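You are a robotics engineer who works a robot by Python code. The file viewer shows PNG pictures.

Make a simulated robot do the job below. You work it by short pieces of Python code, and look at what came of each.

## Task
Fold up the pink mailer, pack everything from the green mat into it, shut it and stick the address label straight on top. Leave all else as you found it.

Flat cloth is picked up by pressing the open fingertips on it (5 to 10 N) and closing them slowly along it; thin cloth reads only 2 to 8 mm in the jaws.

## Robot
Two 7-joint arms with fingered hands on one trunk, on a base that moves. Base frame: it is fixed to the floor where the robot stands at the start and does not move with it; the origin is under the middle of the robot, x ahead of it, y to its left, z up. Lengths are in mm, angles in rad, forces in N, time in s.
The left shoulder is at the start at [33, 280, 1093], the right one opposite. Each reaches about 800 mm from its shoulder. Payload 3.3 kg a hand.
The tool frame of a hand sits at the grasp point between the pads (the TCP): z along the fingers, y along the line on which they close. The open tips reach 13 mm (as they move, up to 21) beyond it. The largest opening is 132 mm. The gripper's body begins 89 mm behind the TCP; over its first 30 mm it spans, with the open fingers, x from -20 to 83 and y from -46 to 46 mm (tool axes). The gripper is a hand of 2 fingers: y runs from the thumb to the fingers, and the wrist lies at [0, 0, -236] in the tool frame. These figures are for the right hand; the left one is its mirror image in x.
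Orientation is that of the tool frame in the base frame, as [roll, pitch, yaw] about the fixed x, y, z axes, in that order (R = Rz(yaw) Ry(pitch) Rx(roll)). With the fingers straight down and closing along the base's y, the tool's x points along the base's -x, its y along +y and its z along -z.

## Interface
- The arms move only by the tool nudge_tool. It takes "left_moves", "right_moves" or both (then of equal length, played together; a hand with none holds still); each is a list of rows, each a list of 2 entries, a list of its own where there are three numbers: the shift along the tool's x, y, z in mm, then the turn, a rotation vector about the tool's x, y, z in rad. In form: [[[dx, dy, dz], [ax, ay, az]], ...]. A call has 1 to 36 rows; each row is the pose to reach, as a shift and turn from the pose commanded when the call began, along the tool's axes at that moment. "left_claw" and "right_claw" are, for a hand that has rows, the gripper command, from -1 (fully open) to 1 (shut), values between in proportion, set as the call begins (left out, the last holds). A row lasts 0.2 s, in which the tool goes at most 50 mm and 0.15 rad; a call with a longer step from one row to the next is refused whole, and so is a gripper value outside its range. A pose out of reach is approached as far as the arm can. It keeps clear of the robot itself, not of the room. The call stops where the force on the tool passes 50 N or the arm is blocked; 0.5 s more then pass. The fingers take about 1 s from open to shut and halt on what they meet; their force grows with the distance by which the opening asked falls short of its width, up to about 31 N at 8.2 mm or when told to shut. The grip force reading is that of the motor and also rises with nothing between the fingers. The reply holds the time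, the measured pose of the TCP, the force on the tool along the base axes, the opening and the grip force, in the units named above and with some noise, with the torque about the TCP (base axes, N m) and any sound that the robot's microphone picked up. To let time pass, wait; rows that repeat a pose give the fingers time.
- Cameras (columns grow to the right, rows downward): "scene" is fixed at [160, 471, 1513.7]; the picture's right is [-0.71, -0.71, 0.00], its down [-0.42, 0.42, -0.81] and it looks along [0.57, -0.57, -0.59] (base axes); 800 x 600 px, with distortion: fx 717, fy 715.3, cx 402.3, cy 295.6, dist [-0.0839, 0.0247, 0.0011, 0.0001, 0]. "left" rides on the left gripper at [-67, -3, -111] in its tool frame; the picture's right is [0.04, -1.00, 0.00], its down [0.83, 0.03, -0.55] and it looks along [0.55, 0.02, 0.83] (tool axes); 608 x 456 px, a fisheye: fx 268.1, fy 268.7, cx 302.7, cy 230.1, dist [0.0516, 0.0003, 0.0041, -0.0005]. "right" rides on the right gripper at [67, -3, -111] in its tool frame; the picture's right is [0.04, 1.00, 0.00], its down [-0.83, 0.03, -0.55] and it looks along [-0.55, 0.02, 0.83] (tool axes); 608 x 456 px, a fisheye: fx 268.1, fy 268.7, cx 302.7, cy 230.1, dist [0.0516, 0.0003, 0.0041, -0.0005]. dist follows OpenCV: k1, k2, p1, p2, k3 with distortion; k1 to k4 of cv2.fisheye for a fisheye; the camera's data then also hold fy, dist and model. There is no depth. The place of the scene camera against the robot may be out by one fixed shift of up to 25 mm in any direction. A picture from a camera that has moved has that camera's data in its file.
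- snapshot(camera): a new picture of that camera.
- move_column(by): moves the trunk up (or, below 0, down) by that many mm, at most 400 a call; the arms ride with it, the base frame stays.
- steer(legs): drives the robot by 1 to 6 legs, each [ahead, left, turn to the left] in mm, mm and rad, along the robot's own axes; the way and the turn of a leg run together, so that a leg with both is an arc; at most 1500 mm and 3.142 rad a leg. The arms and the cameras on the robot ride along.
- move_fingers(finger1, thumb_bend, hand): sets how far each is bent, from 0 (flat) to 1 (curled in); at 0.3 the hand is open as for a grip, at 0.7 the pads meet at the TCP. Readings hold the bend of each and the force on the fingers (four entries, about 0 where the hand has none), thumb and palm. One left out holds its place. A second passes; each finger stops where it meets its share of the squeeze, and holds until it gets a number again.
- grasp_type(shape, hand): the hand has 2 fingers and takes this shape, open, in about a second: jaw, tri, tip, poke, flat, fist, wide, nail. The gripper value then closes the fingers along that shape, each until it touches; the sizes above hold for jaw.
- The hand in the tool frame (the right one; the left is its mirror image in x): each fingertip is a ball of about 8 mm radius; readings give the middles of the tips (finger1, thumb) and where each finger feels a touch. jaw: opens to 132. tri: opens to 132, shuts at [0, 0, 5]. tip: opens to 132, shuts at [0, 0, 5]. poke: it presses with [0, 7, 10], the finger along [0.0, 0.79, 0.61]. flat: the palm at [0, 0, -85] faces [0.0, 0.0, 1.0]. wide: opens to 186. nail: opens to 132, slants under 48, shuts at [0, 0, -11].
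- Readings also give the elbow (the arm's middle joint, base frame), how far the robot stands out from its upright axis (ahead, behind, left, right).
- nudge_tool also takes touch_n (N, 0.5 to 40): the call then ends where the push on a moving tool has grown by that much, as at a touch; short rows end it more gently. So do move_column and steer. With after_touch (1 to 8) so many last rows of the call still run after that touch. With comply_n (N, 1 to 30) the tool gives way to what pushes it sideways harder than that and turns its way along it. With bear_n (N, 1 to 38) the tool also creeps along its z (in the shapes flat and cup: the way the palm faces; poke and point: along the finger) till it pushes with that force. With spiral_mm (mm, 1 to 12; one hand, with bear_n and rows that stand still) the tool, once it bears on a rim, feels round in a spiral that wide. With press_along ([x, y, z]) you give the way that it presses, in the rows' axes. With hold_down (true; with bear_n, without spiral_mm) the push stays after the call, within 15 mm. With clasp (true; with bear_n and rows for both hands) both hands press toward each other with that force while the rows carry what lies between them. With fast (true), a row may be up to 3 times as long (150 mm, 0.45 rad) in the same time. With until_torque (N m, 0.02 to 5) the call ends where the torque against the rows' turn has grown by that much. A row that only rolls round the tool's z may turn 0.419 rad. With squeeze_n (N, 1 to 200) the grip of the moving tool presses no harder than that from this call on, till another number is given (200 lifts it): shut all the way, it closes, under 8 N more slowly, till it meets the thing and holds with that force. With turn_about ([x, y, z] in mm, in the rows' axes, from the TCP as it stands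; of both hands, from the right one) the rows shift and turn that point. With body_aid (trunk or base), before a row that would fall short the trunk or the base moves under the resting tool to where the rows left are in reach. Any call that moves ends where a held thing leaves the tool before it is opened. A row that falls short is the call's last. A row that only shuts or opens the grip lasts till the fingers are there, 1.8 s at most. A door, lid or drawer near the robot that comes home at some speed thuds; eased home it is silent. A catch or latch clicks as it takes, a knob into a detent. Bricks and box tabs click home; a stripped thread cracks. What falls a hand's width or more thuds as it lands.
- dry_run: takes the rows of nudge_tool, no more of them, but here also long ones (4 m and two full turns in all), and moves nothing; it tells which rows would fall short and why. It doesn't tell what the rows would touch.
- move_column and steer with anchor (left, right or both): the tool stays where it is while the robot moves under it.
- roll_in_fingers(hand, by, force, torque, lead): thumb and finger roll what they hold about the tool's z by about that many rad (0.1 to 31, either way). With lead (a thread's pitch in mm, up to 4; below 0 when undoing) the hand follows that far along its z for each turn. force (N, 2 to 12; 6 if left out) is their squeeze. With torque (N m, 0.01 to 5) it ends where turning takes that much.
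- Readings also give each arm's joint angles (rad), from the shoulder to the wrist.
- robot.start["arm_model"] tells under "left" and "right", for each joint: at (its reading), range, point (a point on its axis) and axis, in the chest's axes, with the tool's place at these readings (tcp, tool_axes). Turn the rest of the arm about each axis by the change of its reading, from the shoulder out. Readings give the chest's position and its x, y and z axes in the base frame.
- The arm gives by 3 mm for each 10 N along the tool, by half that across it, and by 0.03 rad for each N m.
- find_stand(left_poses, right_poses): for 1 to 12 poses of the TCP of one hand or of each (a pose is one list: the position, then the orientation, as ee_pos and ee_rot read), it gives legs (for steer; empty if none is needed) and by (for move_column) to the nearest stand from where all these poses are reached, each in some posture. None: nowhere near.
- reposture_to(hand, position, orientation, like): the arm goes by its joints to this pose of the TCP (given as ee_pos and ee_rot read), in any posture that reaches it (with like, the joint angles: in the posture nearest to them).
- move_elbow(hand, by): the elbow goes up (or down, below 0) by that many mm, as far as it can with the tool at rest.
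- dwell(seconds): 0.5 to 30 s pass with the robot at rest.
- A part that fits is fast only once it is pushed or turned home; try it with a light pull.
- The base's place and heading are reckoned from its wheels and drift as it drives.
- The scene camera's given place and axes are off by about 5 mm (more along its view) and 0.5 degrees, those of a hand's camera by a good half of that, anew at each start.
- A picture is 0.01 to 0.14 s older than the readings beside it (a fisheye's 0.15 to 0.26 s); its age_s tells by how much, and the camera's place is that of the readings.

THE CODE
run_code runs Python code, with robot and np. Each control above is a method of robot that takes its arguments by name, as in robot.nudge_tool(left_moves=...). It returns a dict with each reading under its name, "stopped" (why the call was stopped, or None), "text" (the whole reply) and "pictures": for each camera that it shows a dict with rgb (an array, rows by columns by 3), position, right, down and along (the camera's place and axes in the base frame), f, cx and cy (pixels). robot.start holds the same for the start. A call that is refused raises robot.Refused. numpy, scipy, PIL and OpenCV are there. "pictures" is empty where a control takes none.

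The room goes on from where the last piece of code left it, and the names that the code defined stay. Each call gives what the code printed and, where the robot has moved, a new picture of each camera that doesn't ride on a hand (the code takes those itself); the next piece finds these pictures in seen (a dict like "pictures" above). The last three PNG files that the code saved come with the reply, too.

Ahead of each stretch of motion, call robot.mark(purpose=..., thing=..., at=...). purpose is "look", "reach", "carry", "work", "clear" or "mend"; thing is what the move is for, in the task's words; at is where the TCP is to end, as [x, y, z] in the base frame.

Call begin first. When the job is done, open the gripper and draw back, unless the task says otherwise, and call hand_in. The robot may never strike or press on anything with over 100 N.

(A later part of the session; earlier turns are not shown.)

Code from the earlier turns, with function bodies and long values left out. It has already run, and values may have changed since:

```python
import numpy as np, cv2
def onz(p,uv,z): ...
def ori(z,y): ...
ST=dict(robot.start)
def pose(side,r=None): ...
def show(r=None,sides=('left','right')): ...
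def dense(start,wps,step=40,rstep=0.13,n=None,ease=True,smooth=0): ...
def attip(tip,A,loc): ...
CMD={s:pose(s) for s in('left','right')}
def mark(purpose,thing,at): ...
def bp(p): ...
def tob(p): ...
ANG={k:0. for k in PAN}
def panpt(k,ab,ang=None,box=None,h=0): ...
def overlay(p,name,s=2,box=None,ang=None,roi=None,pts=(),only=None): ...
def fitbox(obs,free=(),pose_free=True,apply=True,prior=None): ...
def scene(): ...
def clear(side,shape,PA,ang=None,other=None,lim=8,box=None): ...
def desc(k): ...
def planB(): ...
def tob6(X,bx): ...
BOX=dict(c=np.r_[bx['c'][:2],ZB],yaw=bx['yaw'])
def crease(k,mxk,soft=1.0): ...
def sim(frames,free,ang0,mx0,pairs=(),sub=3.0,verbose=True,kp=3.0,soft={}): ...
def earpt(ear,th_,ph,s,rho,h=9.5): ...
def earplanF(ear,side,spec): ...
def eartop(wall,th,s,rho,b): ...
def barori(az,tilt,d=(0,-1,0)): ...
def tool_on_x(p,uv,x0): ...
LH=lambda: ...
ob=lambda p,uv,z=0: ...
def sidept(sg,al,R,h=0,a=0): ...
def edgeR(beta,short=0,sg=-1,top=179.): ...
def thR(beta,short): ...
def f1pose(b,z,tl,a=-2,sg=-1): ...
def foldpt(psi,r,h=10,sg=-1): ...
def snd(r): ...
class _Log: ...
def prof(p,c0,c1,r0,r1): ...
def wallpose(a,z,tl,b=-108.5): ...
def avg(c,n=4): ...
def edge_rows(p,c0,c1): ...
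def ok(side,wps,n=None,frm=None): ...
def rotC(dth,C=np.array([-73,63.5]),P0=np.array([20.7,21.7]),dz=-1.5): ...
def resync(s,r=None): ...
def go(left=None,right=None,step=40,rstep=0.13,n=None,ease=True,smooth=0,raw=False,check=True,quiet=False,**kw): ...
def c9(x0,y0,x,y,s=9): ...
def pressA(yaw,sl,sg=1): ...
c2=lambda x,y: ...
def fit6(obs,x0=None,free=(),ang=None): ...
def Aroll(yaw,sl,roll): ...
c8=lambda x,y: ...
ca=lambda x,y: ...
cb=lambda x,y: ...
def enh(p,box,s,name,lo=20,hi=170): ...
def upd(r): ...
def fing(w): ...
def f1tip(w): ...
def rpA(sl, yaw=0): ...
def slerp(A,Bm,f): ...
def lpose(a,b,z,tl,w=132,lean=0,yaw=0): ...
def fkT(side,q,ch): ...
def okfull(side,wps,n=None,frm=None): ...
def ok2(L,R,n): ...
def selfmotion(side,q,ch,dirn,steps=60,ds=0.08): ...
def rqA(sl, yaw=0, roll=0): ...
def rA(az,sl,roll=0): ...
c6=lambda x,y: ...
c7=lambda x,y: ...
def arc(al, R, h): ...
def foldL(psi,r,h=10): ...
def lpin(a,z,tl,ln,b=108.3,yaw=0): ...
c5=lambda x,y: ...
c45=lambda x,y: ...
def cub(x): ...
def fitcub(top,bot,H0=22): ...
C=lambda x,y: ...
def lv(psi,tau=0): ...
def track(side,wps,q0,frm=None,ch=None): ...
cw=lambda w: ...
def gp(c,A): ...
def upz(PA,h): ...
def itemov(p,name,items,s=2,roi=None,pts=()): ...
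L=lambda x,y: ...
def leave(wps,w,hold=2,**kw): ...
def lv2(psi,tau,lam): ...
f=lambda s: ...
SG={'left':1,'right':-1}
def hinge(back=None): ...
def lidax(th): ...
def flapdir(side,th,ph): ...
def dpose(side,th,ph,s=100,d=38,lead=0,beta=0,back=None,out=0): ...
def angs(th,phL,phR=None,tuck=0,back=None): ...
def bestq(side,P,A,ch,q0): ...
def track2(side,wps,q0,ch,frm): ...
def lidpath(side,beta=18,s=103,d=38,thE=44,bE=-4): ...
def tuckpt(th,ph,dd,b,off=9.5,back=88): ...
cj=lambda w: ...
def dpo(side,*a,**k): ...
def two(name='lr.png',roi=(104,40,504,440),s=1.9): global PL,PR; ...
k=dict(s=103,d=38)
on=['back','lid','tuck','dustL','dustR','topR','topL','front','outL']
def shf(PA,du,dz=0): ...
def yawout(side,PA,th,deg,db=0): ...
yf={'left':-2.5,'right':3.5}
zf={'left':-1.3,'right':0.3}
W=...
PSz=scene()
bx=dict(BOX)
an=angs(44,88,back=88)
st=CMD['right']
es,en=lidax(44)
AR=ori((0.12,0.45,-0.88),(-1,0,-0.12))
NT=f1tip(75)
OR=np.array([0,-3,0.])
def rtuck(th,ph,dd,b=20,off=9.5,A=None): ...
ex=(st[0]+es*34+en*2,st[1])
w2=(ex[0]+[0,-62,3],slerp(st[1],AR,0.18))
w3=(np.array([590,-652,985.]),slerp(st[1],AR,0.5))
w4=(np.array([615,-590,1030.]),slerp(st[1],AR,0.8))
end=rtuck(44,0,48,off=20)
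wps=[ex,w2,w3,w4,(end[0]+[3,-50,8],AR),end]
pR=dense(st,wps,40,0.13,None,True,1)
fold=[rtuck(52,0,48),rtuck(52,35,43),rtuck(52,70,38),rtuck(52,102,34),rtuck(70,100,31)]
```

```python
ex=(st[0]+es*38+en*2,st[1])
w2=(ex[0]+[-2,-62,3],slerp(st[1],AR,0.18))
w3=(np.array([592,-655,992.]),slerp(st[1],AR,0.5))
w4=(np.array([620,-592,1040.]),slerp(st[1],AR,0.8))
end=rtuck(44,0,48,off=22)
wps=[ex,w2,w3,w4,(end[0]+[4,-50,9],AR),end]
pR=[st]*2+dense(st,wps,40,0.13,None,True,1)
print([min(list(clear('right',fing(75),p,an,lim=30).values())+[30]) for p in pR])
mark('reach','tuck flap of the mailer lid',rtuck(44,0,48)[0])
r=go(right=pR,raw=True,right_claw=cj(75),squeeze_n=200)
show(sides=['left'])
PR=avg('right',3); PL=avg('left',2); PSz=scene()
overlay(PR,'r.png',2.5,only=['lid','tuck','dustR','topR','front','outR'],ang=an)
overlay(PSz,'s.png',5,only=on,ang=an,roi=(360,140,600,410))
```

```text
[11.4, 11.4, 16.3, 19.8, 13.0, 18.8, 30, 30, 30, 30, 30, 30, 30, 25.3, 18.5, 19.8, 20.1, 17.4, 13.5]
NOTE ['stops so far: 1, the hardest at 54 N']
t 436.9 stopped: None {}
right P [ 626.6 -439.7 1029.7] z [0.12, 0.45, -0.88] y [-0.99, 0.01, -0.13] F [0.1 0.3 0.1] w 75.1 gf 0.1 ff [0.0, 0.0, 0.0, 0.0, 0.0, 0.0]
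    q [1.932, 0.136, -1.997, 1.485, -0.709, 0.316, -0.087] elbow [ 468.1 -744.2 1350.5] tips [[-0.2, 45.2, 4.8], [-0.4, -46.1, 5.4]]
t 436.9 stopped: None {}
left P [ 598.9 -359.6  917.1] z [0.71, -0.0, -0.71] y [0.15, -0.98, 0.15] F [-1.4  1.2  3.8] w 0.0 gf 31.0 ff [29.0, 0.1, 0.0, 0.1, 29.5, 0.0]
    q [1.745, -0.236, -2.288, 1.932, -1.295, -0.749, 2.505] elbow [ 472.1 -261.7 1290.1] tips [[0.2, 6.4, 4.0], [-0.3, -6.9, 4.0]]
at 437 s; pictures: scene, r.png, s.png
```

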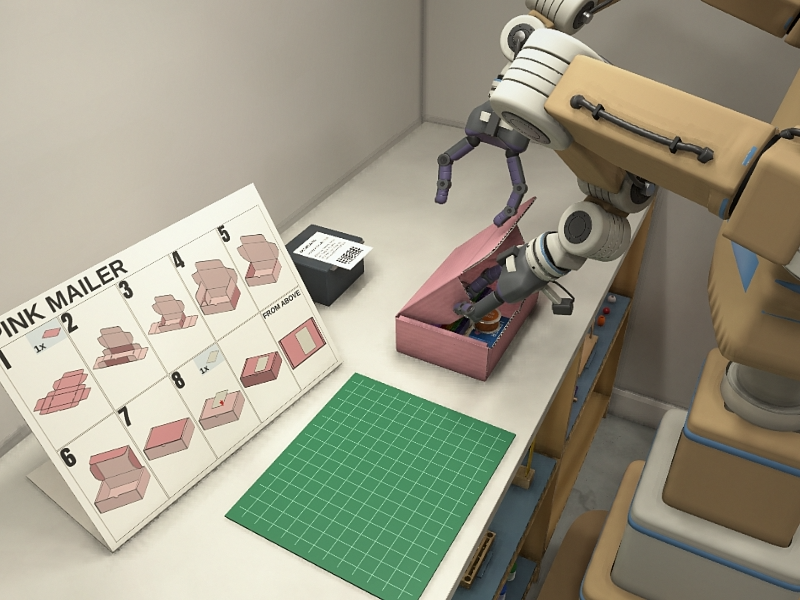

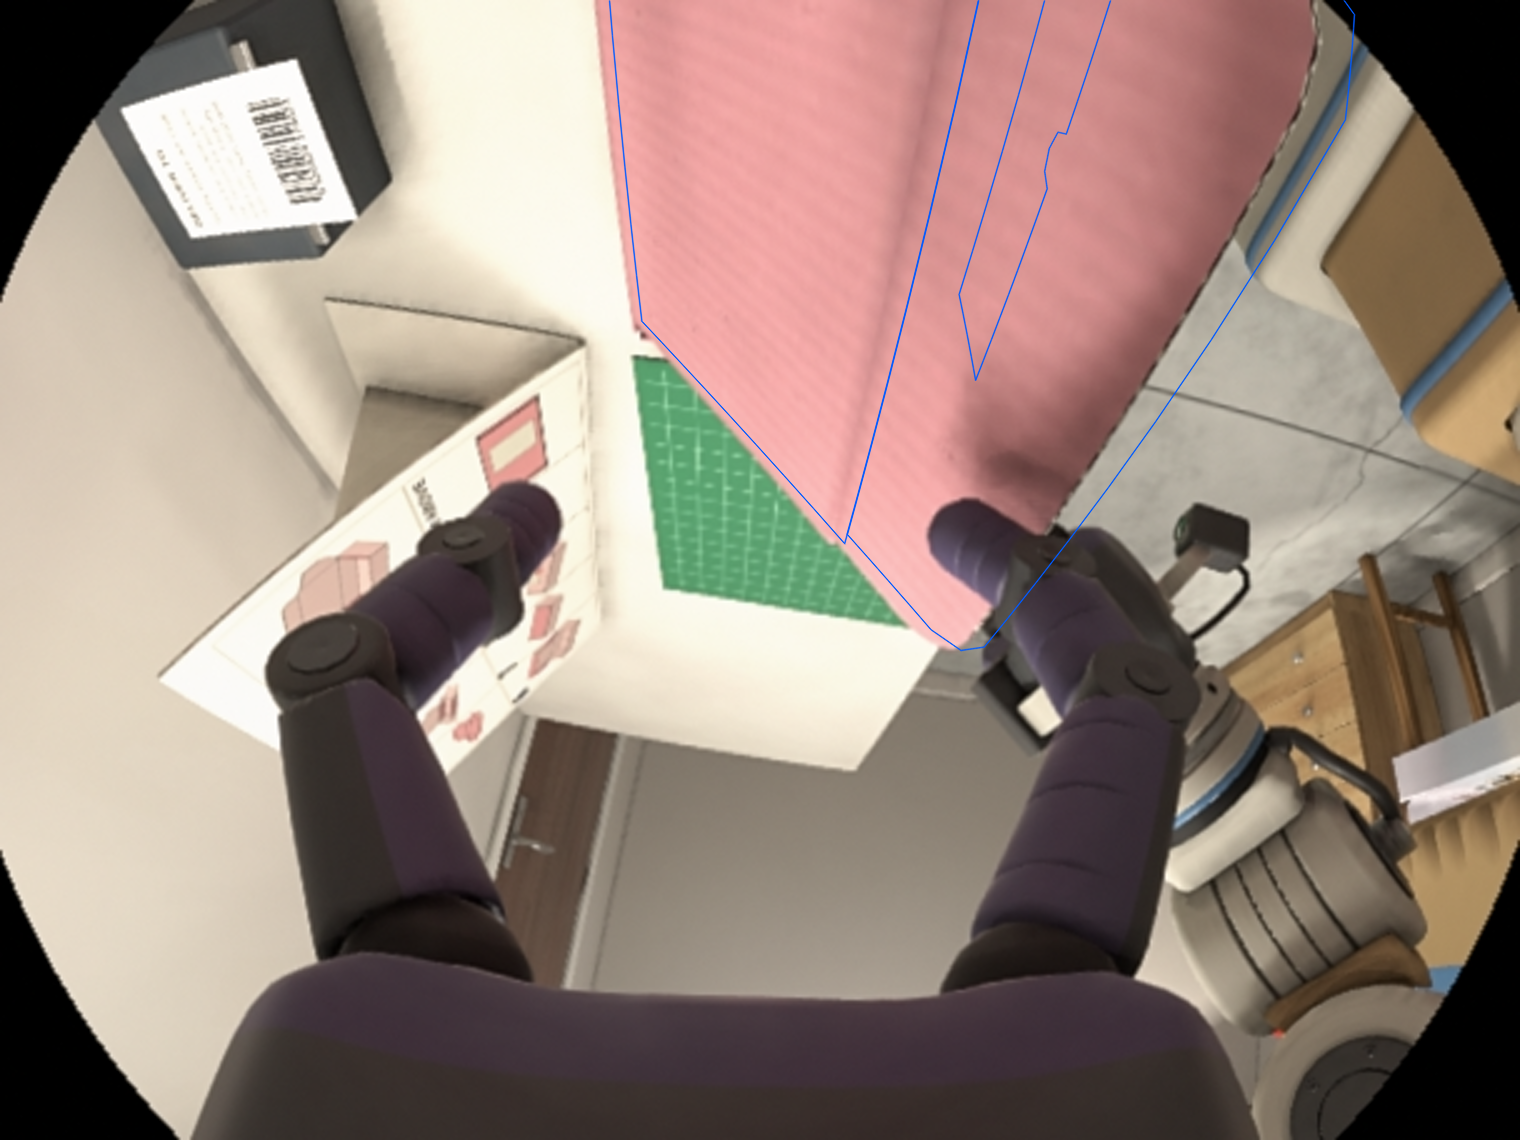

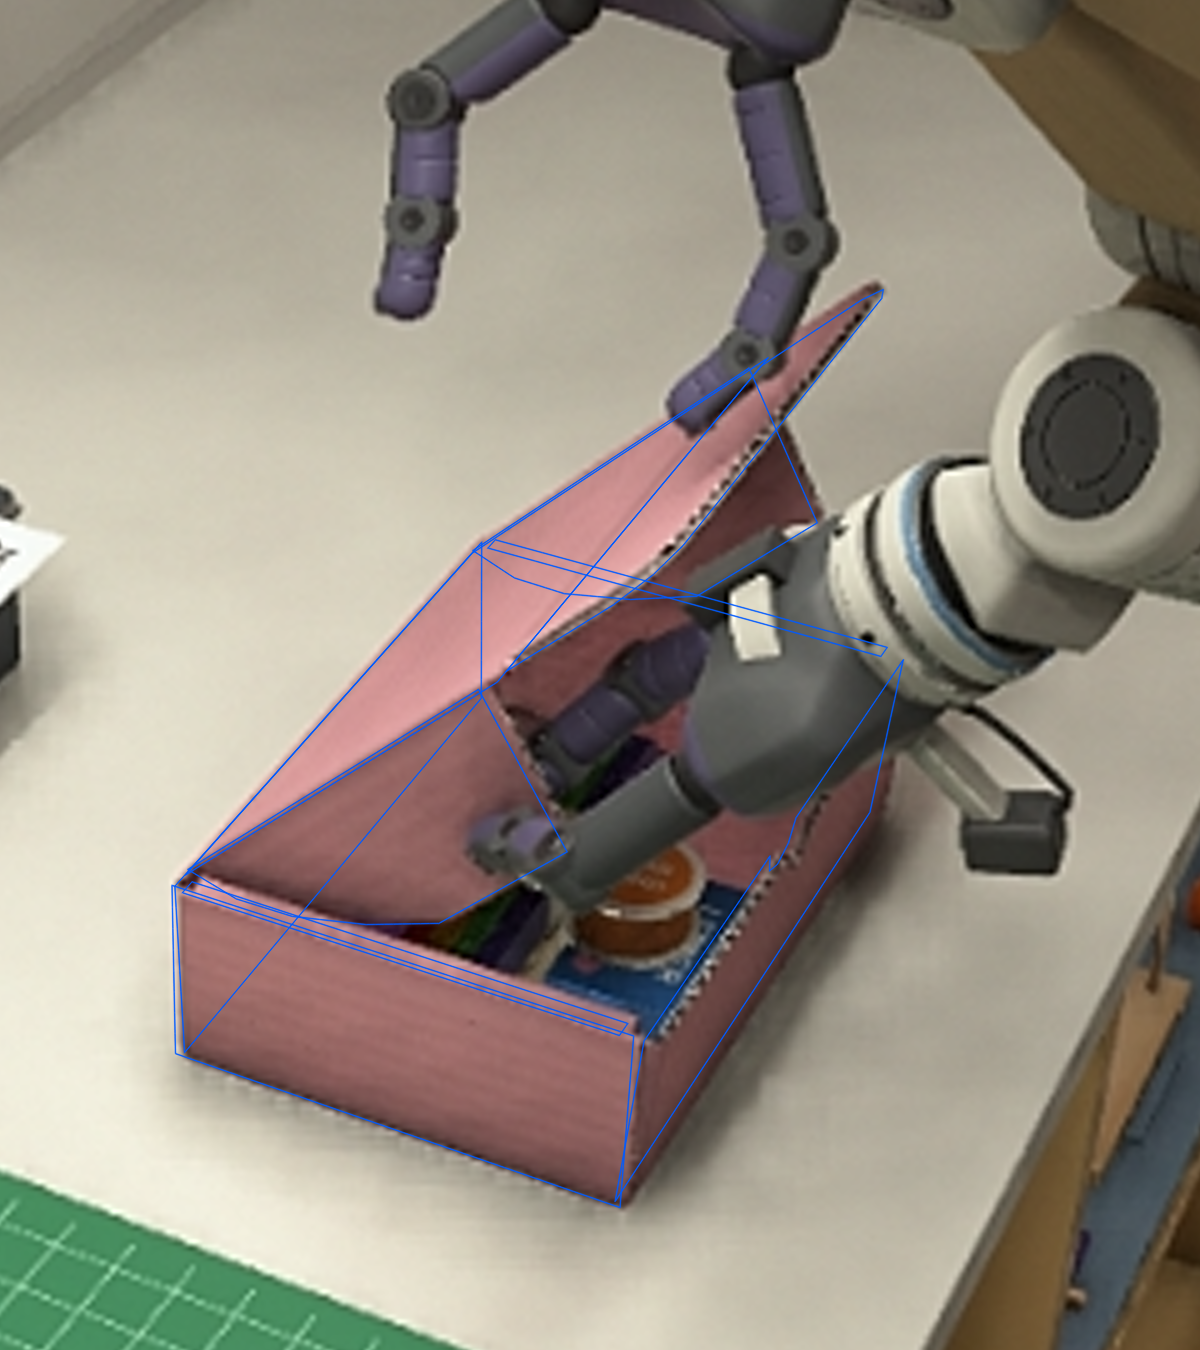

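```python
PRt=PR
for ab,k_,pxs in(((342,0),'tuck',[(1150,380),(1280,150),(1062,512)]),((281.5,0),'tuck',[(941,20),(893,250),(848,465),(833,543)]),((138.5,0),'lid',[(597,10),(615,180),(634,328)])):
    X=np.ravel(panpt(k_,ab,an,BOX)); print(ab,np.round(X,1),[np.round(np.ravel(onz(PR,L(*p),X[2]+1)),1).tolist() for p in pxs])
st=CMD['left']
AW=ori((0.32,-0.88,-0.36),(-0.94,-0.342,0)); TH=fing(40)['th'][-1]; TH=np.array([0,TH[0],TH[1]]); print(TH,AW[:,0])
OL=np.array([1.5,0,0.])
wedge=attip(bp((-37.5,96,73.5))+OL,AW,TH)
ex=(st[0]+es*38+en*2,st[1])
w2=(ex[0]+[-3,58,0],slerp(st[1],AW,0.3))
pre=(wedge[0]-AW[:,2]*32+[0,0,-2],AW)
w3=(pre[0]+[0,22,18],slerp(st[1],AW,0.8))
wps=[ex,w2,w3,pre]
pL=dense(st,wps+[wedge],40,0.13,None,True,1)
an2=angs(44,88,back=88)
for p in pL: print(np.round(p[0]),clear('left',fing(40),p,an2,other=('right',fing(75),rtuck(44,0,48)),lim=16))
print(okfull('left',wps+[wedge])); track('left',wps+[wedge],ST['left_joint angles'])
print(clear('left',fing(40),wedge,angs(52,88,back=88),lim=16))
```

```text
(342, 0) [ 558.5 -455.5 1012.8] [[564.8, -484.3, 1013.8], [565.5, -526.5, 1013.8], [564.8, -446.2, 1013.8]]
(281.5, 0) [ 600.6 -455.5  969.3] [[606.1, -519.7, 970.3], [606.4, -470.6, 970.3], [605.7, -396.9, 970.3], [604.5, -354.0, 970.3]]
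(138.5, 0) [ 699.9 -455.5  866.4] [[703.9, -490.1, 867.4], [703.8, -424.6, 867.4], [703.5, -349.6, 867.4]]
[  0.  -28.    4.9] [ 0.1 -0.3  0.9]
[ 586. -357.  927.] {'th-dustL': 14.3}
[ 575. -348.  937.] {}
[ 570. -333.  940.] {'f1-dustL': 13.1}
[ 570. -316.  940.] {}
[ 568. -305.  938.] {}
[ 565. -304.  933.] {}
[ 562. -306.  927.] {}
[ 559. -309.  921.] {}
[ 555. -311.  914.] {}
[ 553. -315.  908.] {}
[ 551. -321.  901.] {}
[ 552. -332.  893.] {}
[ 555. -347.  885.] {'th-feL': 11.3, 'th-outL': 7.2, 'th-topL': 6.2, 'th-inL': 8.8, 'th-dustL': 12.9, 'f1-front': 15.1}
[ 561. -365.  878.] {'th-feL': 7.1, 'th-outL': 4.0, 'th-topL': 1.6, 'th-inL': 2.5, 'th-dustL': 7.0, 'f1-front': 6.3}
left hand would fall short: row 5, 6, 7, 8, 9, 10, 11, 12, 13, 14 (row 5: the arm can't take that pose from this posture; short by 11.0 mm and 0.105 rad; another posture of the arm reaches the last pose; with body_aid the robot looks for a place from which the
[ 572. -359.  940.] err 0.0 q [ 1.8 -0.3 -2.2  2.1 -1.4 -0.7  2.7] marg 0.03 elb [ 467. -273. 1301.]
[ 569. -301.  940.] err 11.6 q [ 1.7 -0.1 -2.5  2.3 -1.4 -1.4  2.6] marg 0.02 elb [ 488. -203. 1273.]
[ 551. -315.  906.] err 144.0 q [ 1.5  0.1 -2.5  2.4 -1.4 -1.9  2. ] marg 0.02 elb [ 485. -168. 1201.]
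[ 551. -337.  888.] err 212.1 q [ 1.4 -0.  -2.5  2.4 -1.4 -1.9  1.9] marg 0.02 elb [ 483. -194. 1198.]
[ 561. -365.  878.] err 213.7 q [ 1.4 -0.1 -2.5  2.3 -1.4 -1.9  1.9] marg 0.02 elb [ 479. -210. 1191.]
{'th-feL': 7.1, 'th-outL': 4.0, 'th-topL': 1.6, 'th-inL': 2.5, 'th-dustL': -4.8, 'f1-front': 6.3}
at 437 s; pictures: scene
```

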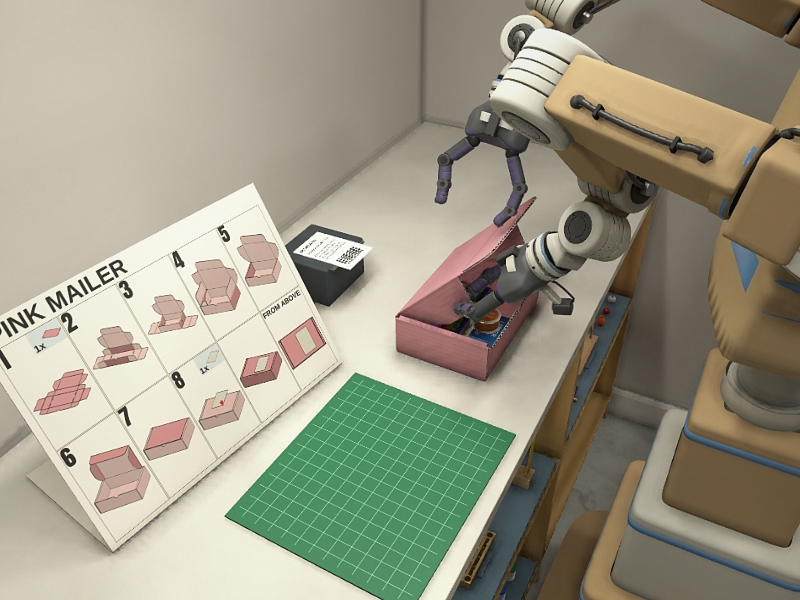

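```python
OR=np.array([5.0,-1.5,0.])
def wpath(AW,v=1):
    wedge=attip(bp((-41,96,73.3))+OL,AW,TH); pre=(wedge[0]-AW[:,2]*30+[0,0,-1],AW)
    if v==1: M1=ori((0.55,-0.12,-0.83),(-0.2,-1,0)); M2=ori((0.3,-0.45,-0.84),(-0.75,-0.65,0))
    elif v==2: M1=ori((0.6,-0.1,-0.8),(-0.3,-1,0)); M2=ori((0.36,-0.4,-0.84),(-0.9,-0.4,0))
    else: M1=ori((0.5,-0.05,-0.86),(-0.2,-1,0)); M2=ori((0.2,-0.35,-0.92),(-0.8,-0.6,0))
    return [ex,(ex[0]+[0,66,0],slerp(st[1],M1,0.6)),(np.array([570,-285,928.]),M1),(np.array([562,-300,905.]),M2),pre],wedge
for zz in((0.32,-0.88,-0.36),(0.25,-0.87,-0.43),(0.15,-0.9,-0.4)):
    AW=ori(zz,(-0.94,-0.94*zz[0]/0.88,0))
    for v in(1,2,3):
        wps,wedge=wpath(AW,v); print(zz,v,ok('left',wps+[wedge]),len(dense(st,wps+[wedge])))
AW=ori((0.25,-0.87,-0.43),(-0.94,-0.27,0)); wps,wedge=wpath(AW,1); track('left',wps+[wedge],ST['left_joint angles'])
```

```text
(0.32, -0.88, -0.36) 1 OK 17
(0.32, -0.88, -0.36) 2 OK 18
(0.32, -0.88, -0.36) 3 OK 19
(0.25, -0.87, -0.43) 1 OK 17
(0.25, -0.87, -0.43) 2 OK 18
(0.25, -0.87, -0.43) 3 OK 19
(0.15, -0.9, -0.4) 1 OK 18
(0.15, -0.9, -0.4) 2 OK 19
(0.15, -0.9, -0.4) 3 OK 19
[ 572. -359.  940.] err 0.0 q [ 1.8 -0.3 -2.2  2.1 -1.4 -0.7  2.7] marg 0.03 elb [ 467. -273. 1301.]
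[ 572. -293.  940.] err 0.0 q [ 1.9  0.1 -2.3  2.3 -1.1 -0.8  2.1] marg 0.25 elb [ 484. -152. 1322.]
[ 570. -285.  928.] err 0.0 q [ 1.8  0.3 -2.3  2.2 -0.9 -0.8  1.6] marg 0.28 elb [ 478. -105. 1316.]
[ 562. -300.  905.] err 0.0 q [ 1.8  0.7 -2.3  2.1 -0.4 -0.3  0.3] marg 0.25 elb [ 439.   -2. 1281.]
[ 550. -337.  890.] err 0.0 q [ 1.3  0.8 -2.3  1.8  0.3  0.2 -0.5] marg 0.25 elb [ 401.   30. 1185.]
[ 557. -363.  878.] err 0.0 q [ 1.3  0.7 -2.3  1.7  0.3  0.2 -0.5] marg 0.28 elb [ 414.    9. 1171.]
at 437 s; pictures: scene
```

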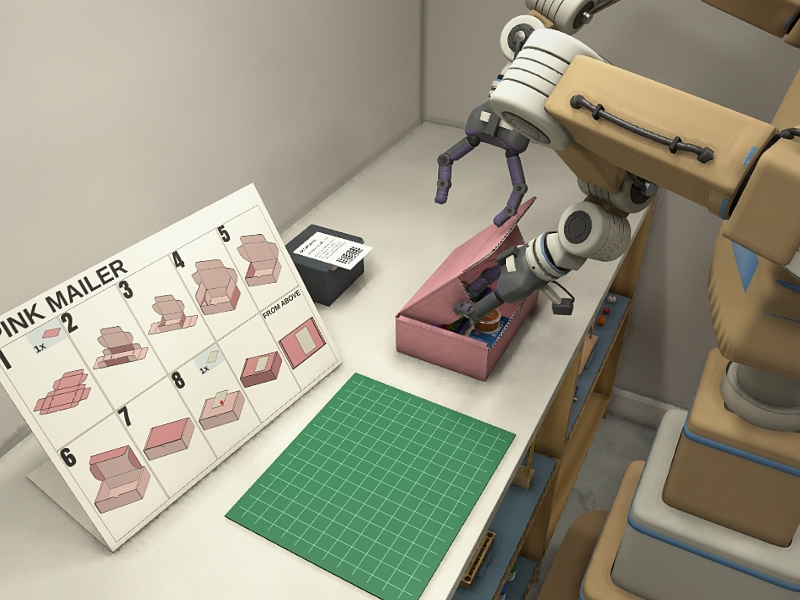

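```python
AW=ori((0.32,-0.88,-0.36),(-0.94,-0.342,0)); wps,wedge=wpath(AW,1)
resync('right'); rc=rtuck(44,0,48,off=11.5)
pL=[st]*2+dense(st,wps,40,0.13,None,True,1)
pR=dense(CMD['right'],[rc],n=2,ease=False); pR+=[rc]*(len(pL)-2)
for p in pL+[wedge]: print(np.round(p[0]),clear('left',fing(40),p,an2,other=('right',fing(75),rc),lim=14))
```

```text
[ 600. -359.  914.] {'th-dustL': 12.1, 'palm-tuck': 13.0}
[ 600. -359.  914.] {'th-dustL': 12.1, 'palm-tuck': 13.0}
[ 586. -355.  927.] {}
[ 575. -340.  937.] {'f1-dustL': 9.5}
[ 572. -315.  939.] {'f1-dustL': 10.2}
[ 571. -295.  936.] {}
[ 570. -287.  929.] {}
[ 569. -288.  924.] {}
[ 567. -290.  920.] {}
[ 566. -293.  916.] {}
[ 564. -295.  912.] {}
[ 563. -298.  908.] {}
[ 561. -303.  904.] {}
[ 559. -309.  901.] {}
[ 556. -315.  898.] {}
[ 554. -322.  895.] {}
[ 551. -328.  892.] {}
[ 549. -334.  889.] {}
[ 548. -338.  888.] {'th-outL': 12.6, 'th-topL': 12.2}
[ 557. -365.  878.] {'th-feL': 7.0, 'th-outL': 3.9, 'th-topL': 1.4, 'th-inL': 2.3, 'th-dustL': 9.5, 'f1-front': 8.7}
at 437 s; pictures: none, as the robot has not moved
```

```python
ex=(st[0]+es*41+en*2,st[1]); wps,wedge=wpath(AW,1)
pL=[st]*2+dense(st,wps,40,0.13,None,True,1); pR=dense(CMD['right'],[rc],n=2,ease=False); pR+=[rc]*(len(pL)-2)
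mark('reach','lid of the mailer, to prop it',wedge[0])
r=go(left=pL,right=pR,raw=True,left_claw=cw(40),squeeze_n=200)
PR=avg('right',2); PL=avg('left',3); PSz=scene()
overlay(PL,'l.png',2.5,only=['lid','tuck','dustL','topL','front','outL'],ang=an2)
overlay(PSz,'s.png',5,only=on,ang=an2,roi=(360,140,600,410))
```

```text
NOTE ['stops so far: 1, the hardest at 54 N']
t 442.7 stopped: None {}
left P [ 548.5 -334.8  890.5] z [0.32, -0.88, -0.36] y [-0.94, -0.34, 0.01] F [ 0.4  0.7 -0.4] w 42.1 gf 0.0 ff [0.0, 0.1, 0.0, 0.1, 0.0, 0.0]
    q [1.136, 0.888, -2.14, 1.782, 0.346, 0.206, -0.578] elbow [ 375.8   43.2 1158.1] tips [[-0.3, 28.4, 4.9], [-0.6, -29.3, 3.9]]
right P [ 626.5 -439.9 1023.8] z [0.12, 0.45, -0.88] y [-0.99, 0.01, -0.13] F [1.4 0.7 0.3] w 75.5 gf 0.1 ff [1.3, 0.0, 0.0, 0.0, 0.1, 0.0]
    q [1.922, 0.14, -2.0, 1.492, -0.703, 0.302, -0.091] elbow [ 467.1 -742.6 1345.7] tips [[-0.2, 45.2, 4.8], [-0.4, -46.1, 5.4]]
at 443 s; pictures: scene, l.png, s.png
```

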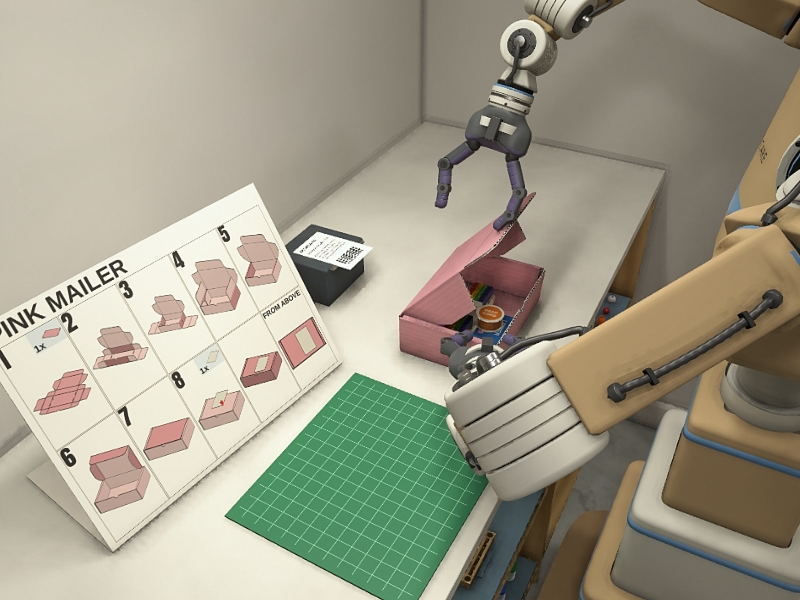

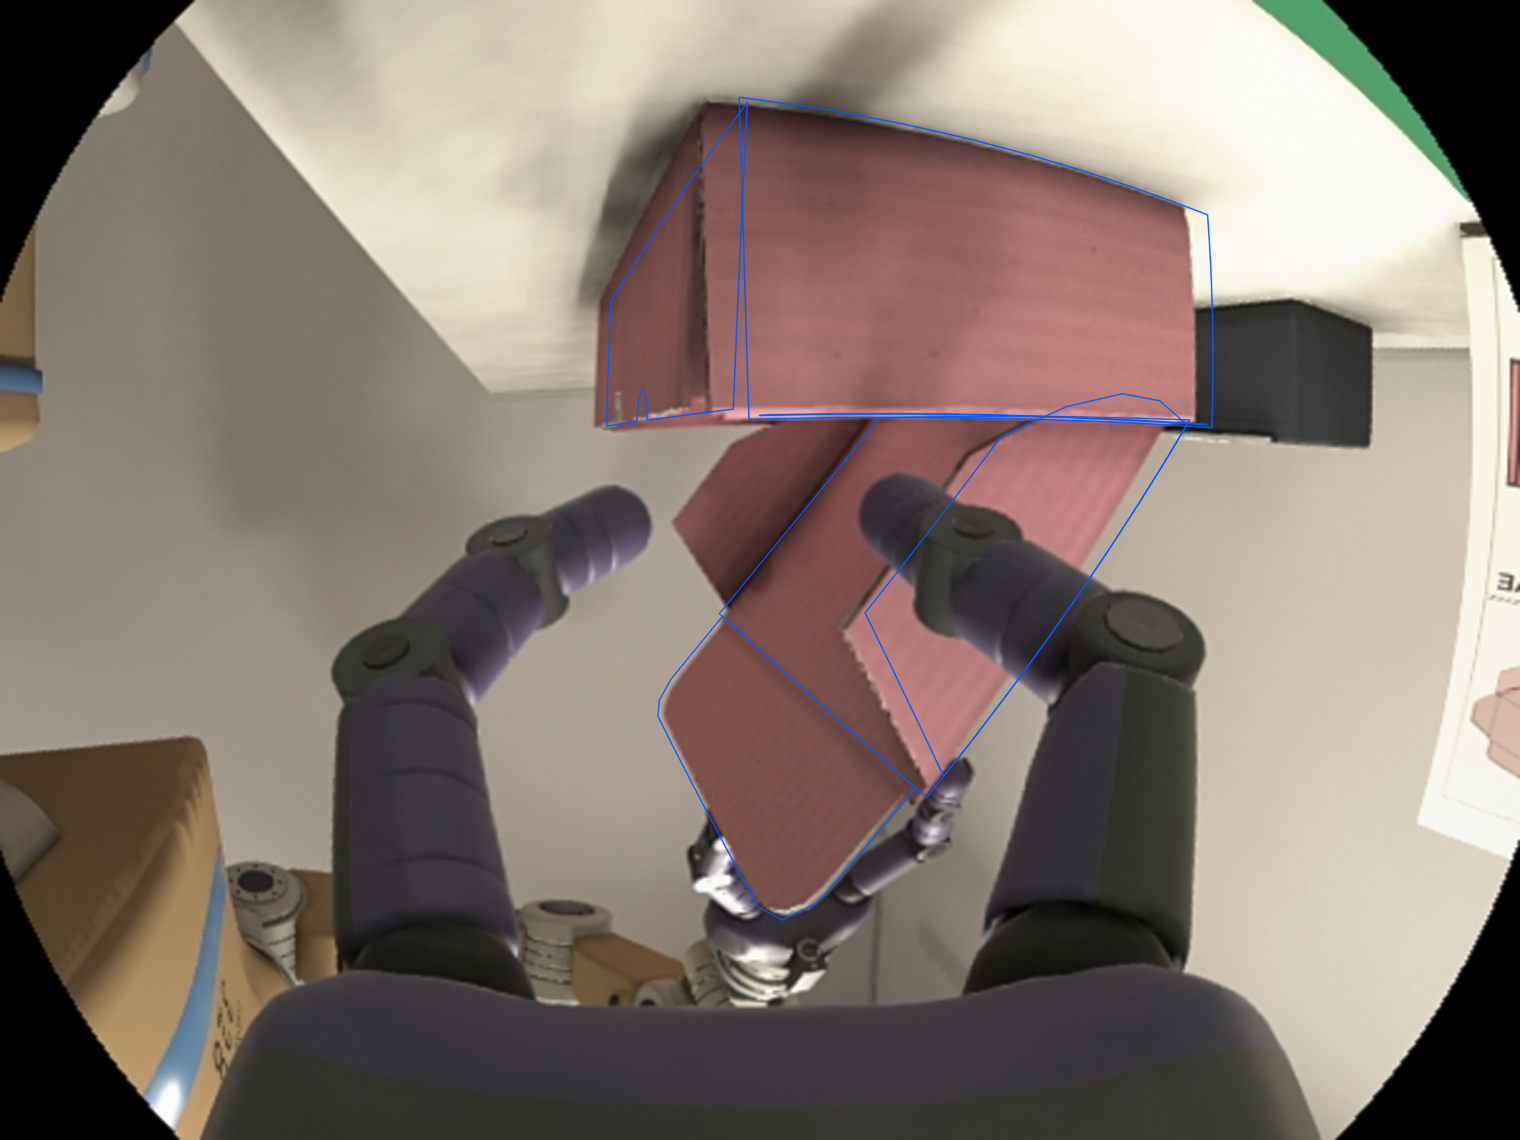

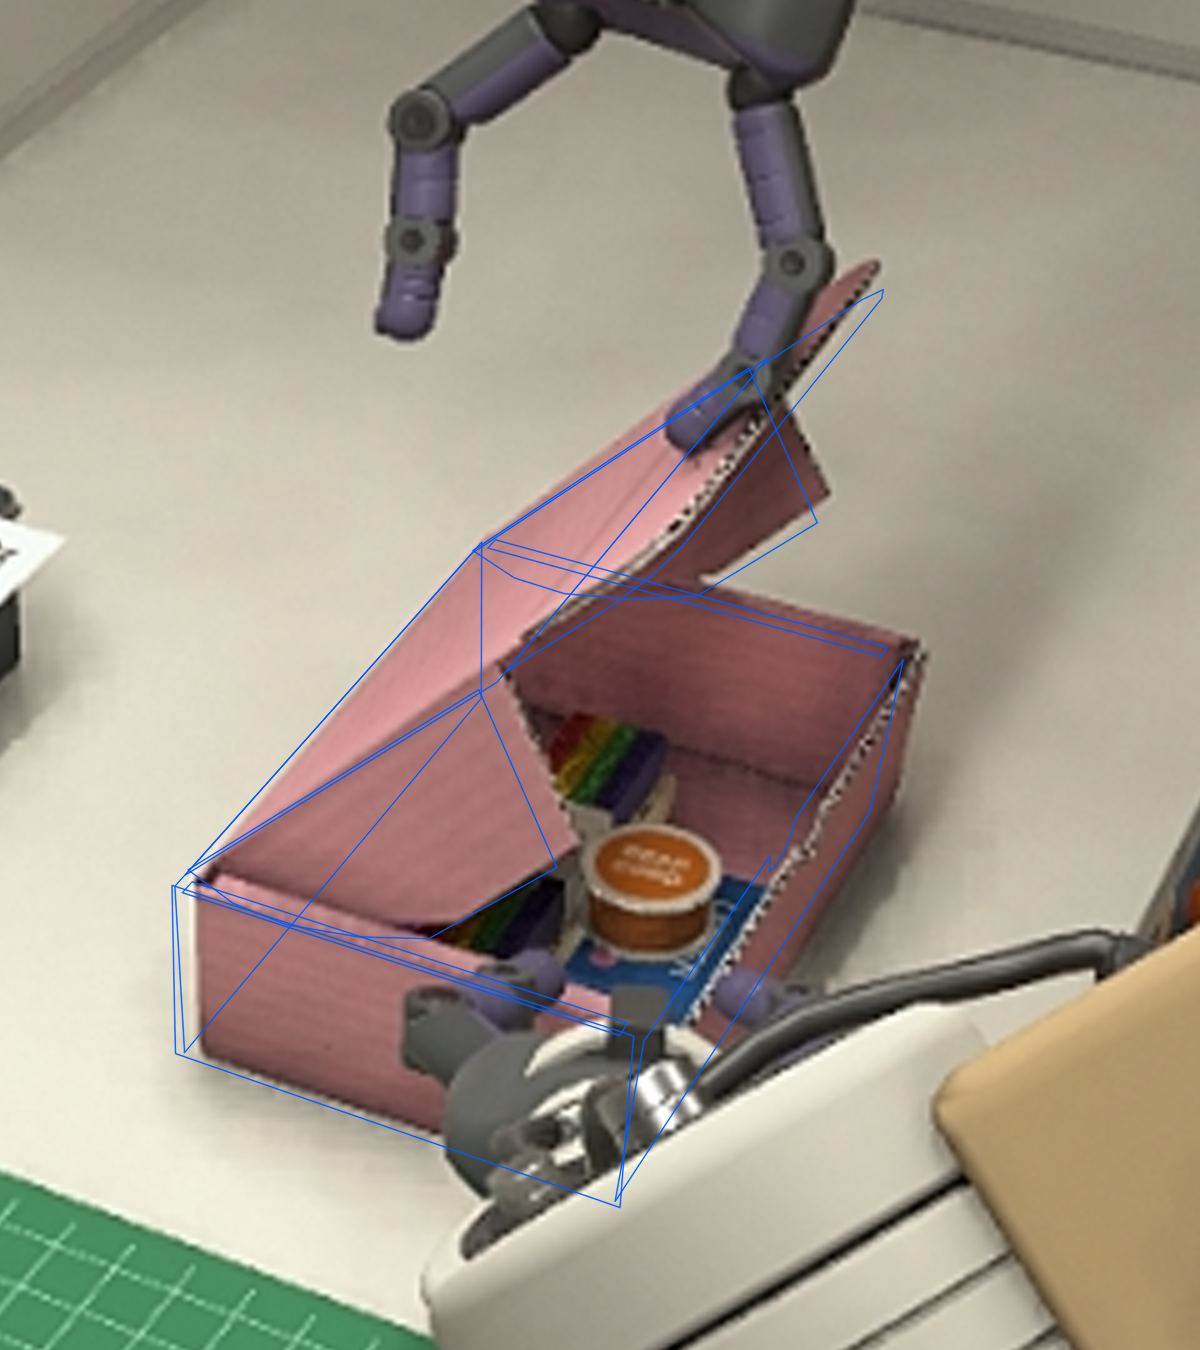

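```python
S=lambda x,y:c9(360,140,x,y,5)
ANG.update(angs(43,88,back=88)); 
obsL=[(PL,'outL',(-75,111.5),L(704,102)),(PL,'outL',(75,111.5),L(1184,208)),(PL,'outL',(75,178),L(1195,420)),(PL,'dustL',(256,157),L(844,631)),(PL,'dustL',(200,157),L(965,458)),(PL,'lid',(281.5,102),L(918,805)),(PL,'lid',(281.5,-102),L(725,610)),(PL,'dustR',(256,-157),L(673,522)),(PL,'front',(-73.5,-109),L(600,300)),(PL,'front',(-138,-109),L(596,428))]
fitbox(obsL,free=('lid','dustL','dustR'),apply=False)
obsS=[(PSz,'outL',(75,111.5),S(200,1053)),(PSz,'outL',(75,178),S(194,882)),(PSz,'dustL',(256,157),S(577,843)),(PSz,'lid',(281.5,102),S(503,660)),(PSz,'dustR',(256,-157),S(830,493)),(PSz,'front',(-138,-109),S(927,655))]
fitbox(obsS,free=('lid','dustL','dustR'),apply=False)
fitbox(obsL+obsS,free=('lid','dustL','dustR'),apply=False)
fit6(obsL+obsS,free=('lid','dustL','dustR'))
overlay(PR,'r.png',2.5,only=['lid','tuck','dustR','topR','front','outR'],ang=an2)
```

```text
fit [ 620.2 -459.8  802.8] 0.58 {'lid': np.float64(42.8), 'dustL': np.float64(91.0), 'dustR': np.float64(86.1)} res [ 0.4  1.   1.4  1.8 -1.1  2.4 -1.6  0.7  0.9 -1.6 -0.1  0.4 -1.5  4.1 -0.7  1.1  1.2  0.6  1.  -0.8]
fit [ 618.9 -459.6  802.8] 0.3 {'lid': np.float64(42.7), 'dustL': np.float64(88.4), 'dustR': np.float64(84.8)} res [-0.3 -0.1  0.4  0.4 -0.3 -0.2  0.3 -0.5  0.7  0.4 -0.9  0.3]
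fit [ 619.9 -459.7  802.8] 0.52 {'lid': np.float64(42.8), 'dustL': np.float64(90.4), 'dustR': np.float64(84.5)} res [ 0.2  0.8  1.4  1.7 -1.2  2.4 -1.5  0.8  1.2 -1.8 -0.4  0.4 -1.8  4.  -1.1  0.9  0.9  0.6  0.7 -0.7 -0.7 -0.1 -0.   0.4  0.  -1.   0.1 -0.5 -0.
  0.2 -1.7 -0. ]
c [ 619.2 -459.4  801.7] rpy [0.3 0.6 0.4] {'lid': np.float64(42.7), 'dustL': np.float64(90.7), 'dustR': np.float64(83.8)} res [-0.7  0.9  1.   0.1 -1.3  0.8 -0.9  0.6  1.1 -2.3  0.7 -0.7 -1.3  3.  -1.   0.1  0.2 -0.1  0.4 -1.4 -0.4  0.6  0.   0.9 -0.3 -1.4 -0.5 -0.8 -0.1
  0.4 -1.6  0.5]
at 443 s; pictures: r.png
```

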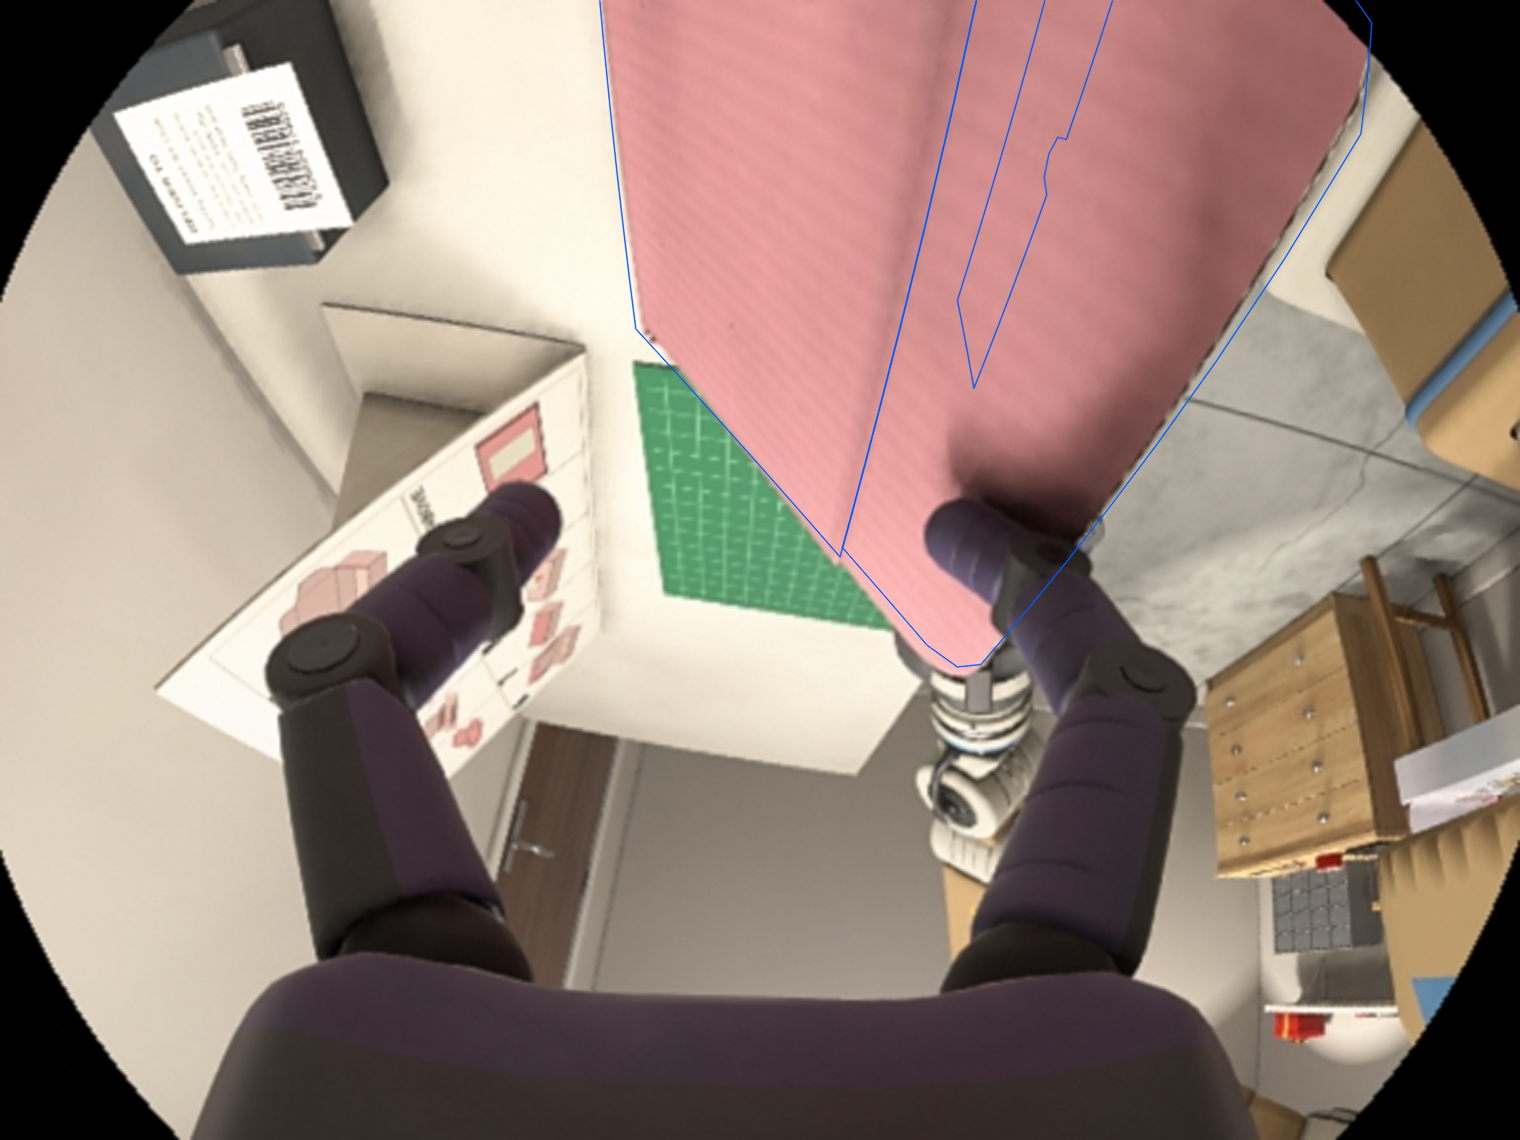

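```python
fitbox(obsL+obsS,free=('lid',),apply=True); ANG['dustL']=88; ANG['dustR']=88
OL=np.array([0.3,0,0]); resync('left')
wedge=attip(bp((-39.5,96,76.5))+OL,AW,TH)
print(clear('left',fing(42),wedge,ANG,lim=14))
r=go(left=[wedge],n=2,quiet=True)
r=go(left=[upz(wedge,-9)],n=2,touch_n=6)
show(sides=['right'])
PL=avg('left',2); overlay(PL,'l.png',2.5,only=['lid','tuck','dustL','topL','front','outL'])
print(tob(pose('left')[0]+pose('left')[1]@TH))
```

```text
fit [ 619.9 -460.2  802.8] 0.61 {'lid': np.float64(42.9)} res [-0.6  1.3  0.8  1.8 -1.8  2.4 -0.6  1.6  2.6 -1.7 -1.1  0.1 -1.9  3.9 -0.8  1.   0.9  0.7  0.7 -0.7 -0.4 -0.2  0.2  0.3 -0.3 -0.2  0.5 -0.6 -0.6
  1.1 -1.6 -0.2]
{'th-feL': 9.9, 'th-outL': 6.9, 'th-topL': 4.5, 'th-inL': 5.3, 'th-dustL': 11.3, 'f1-front': 11.4}
NOTE ['stops so far: 1, the hardest at 54 N']
NOTE ['stops so far: 1, the hardest at 54 N']
t 444.4 stopped: None {}
left P [ 550.7 -372.   873. ] z [0.31, -0.88, -0.36] y [-0.94, -0.33, -0.0] F [-0.2 -1.2  3.1] w 42.1 gf 0.1 ff [0.0, 0.0, 0.1, 0.0, 3.9, 0.0]
    q [1.073, 0.768, -2.101, 1.709, 0.36, 0.157, -0.586] elbow [ 389.4   16.4 1140.2] tips [[-0.3, 28.4, 4.9], [-0.6, -29.3, 3.9]]
t 444.4 stopped: None {}
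right P [ 626.6 -440.5 1023.8] z [0.12, 0.45, -0.88] y [-0.99, 0.0, -0.13] F [ 1.   0.3 -0.3] w 77.2 gf 0.1 ff [1.1, 0.0, 0.0, 0.0, 0.0, 0.1]
    q [1.922, 0.14, -2.0, 1.491, -0.703, 0.304, -0.091] elbow [ 470.4 -745.1 1346.1] tips [[-0.3, 46.1, 5.8], [-0.4, -46.1, 5.4]]
[-40.2  93.7  68.6]
at 444 s; pictures: scene, l.png
```

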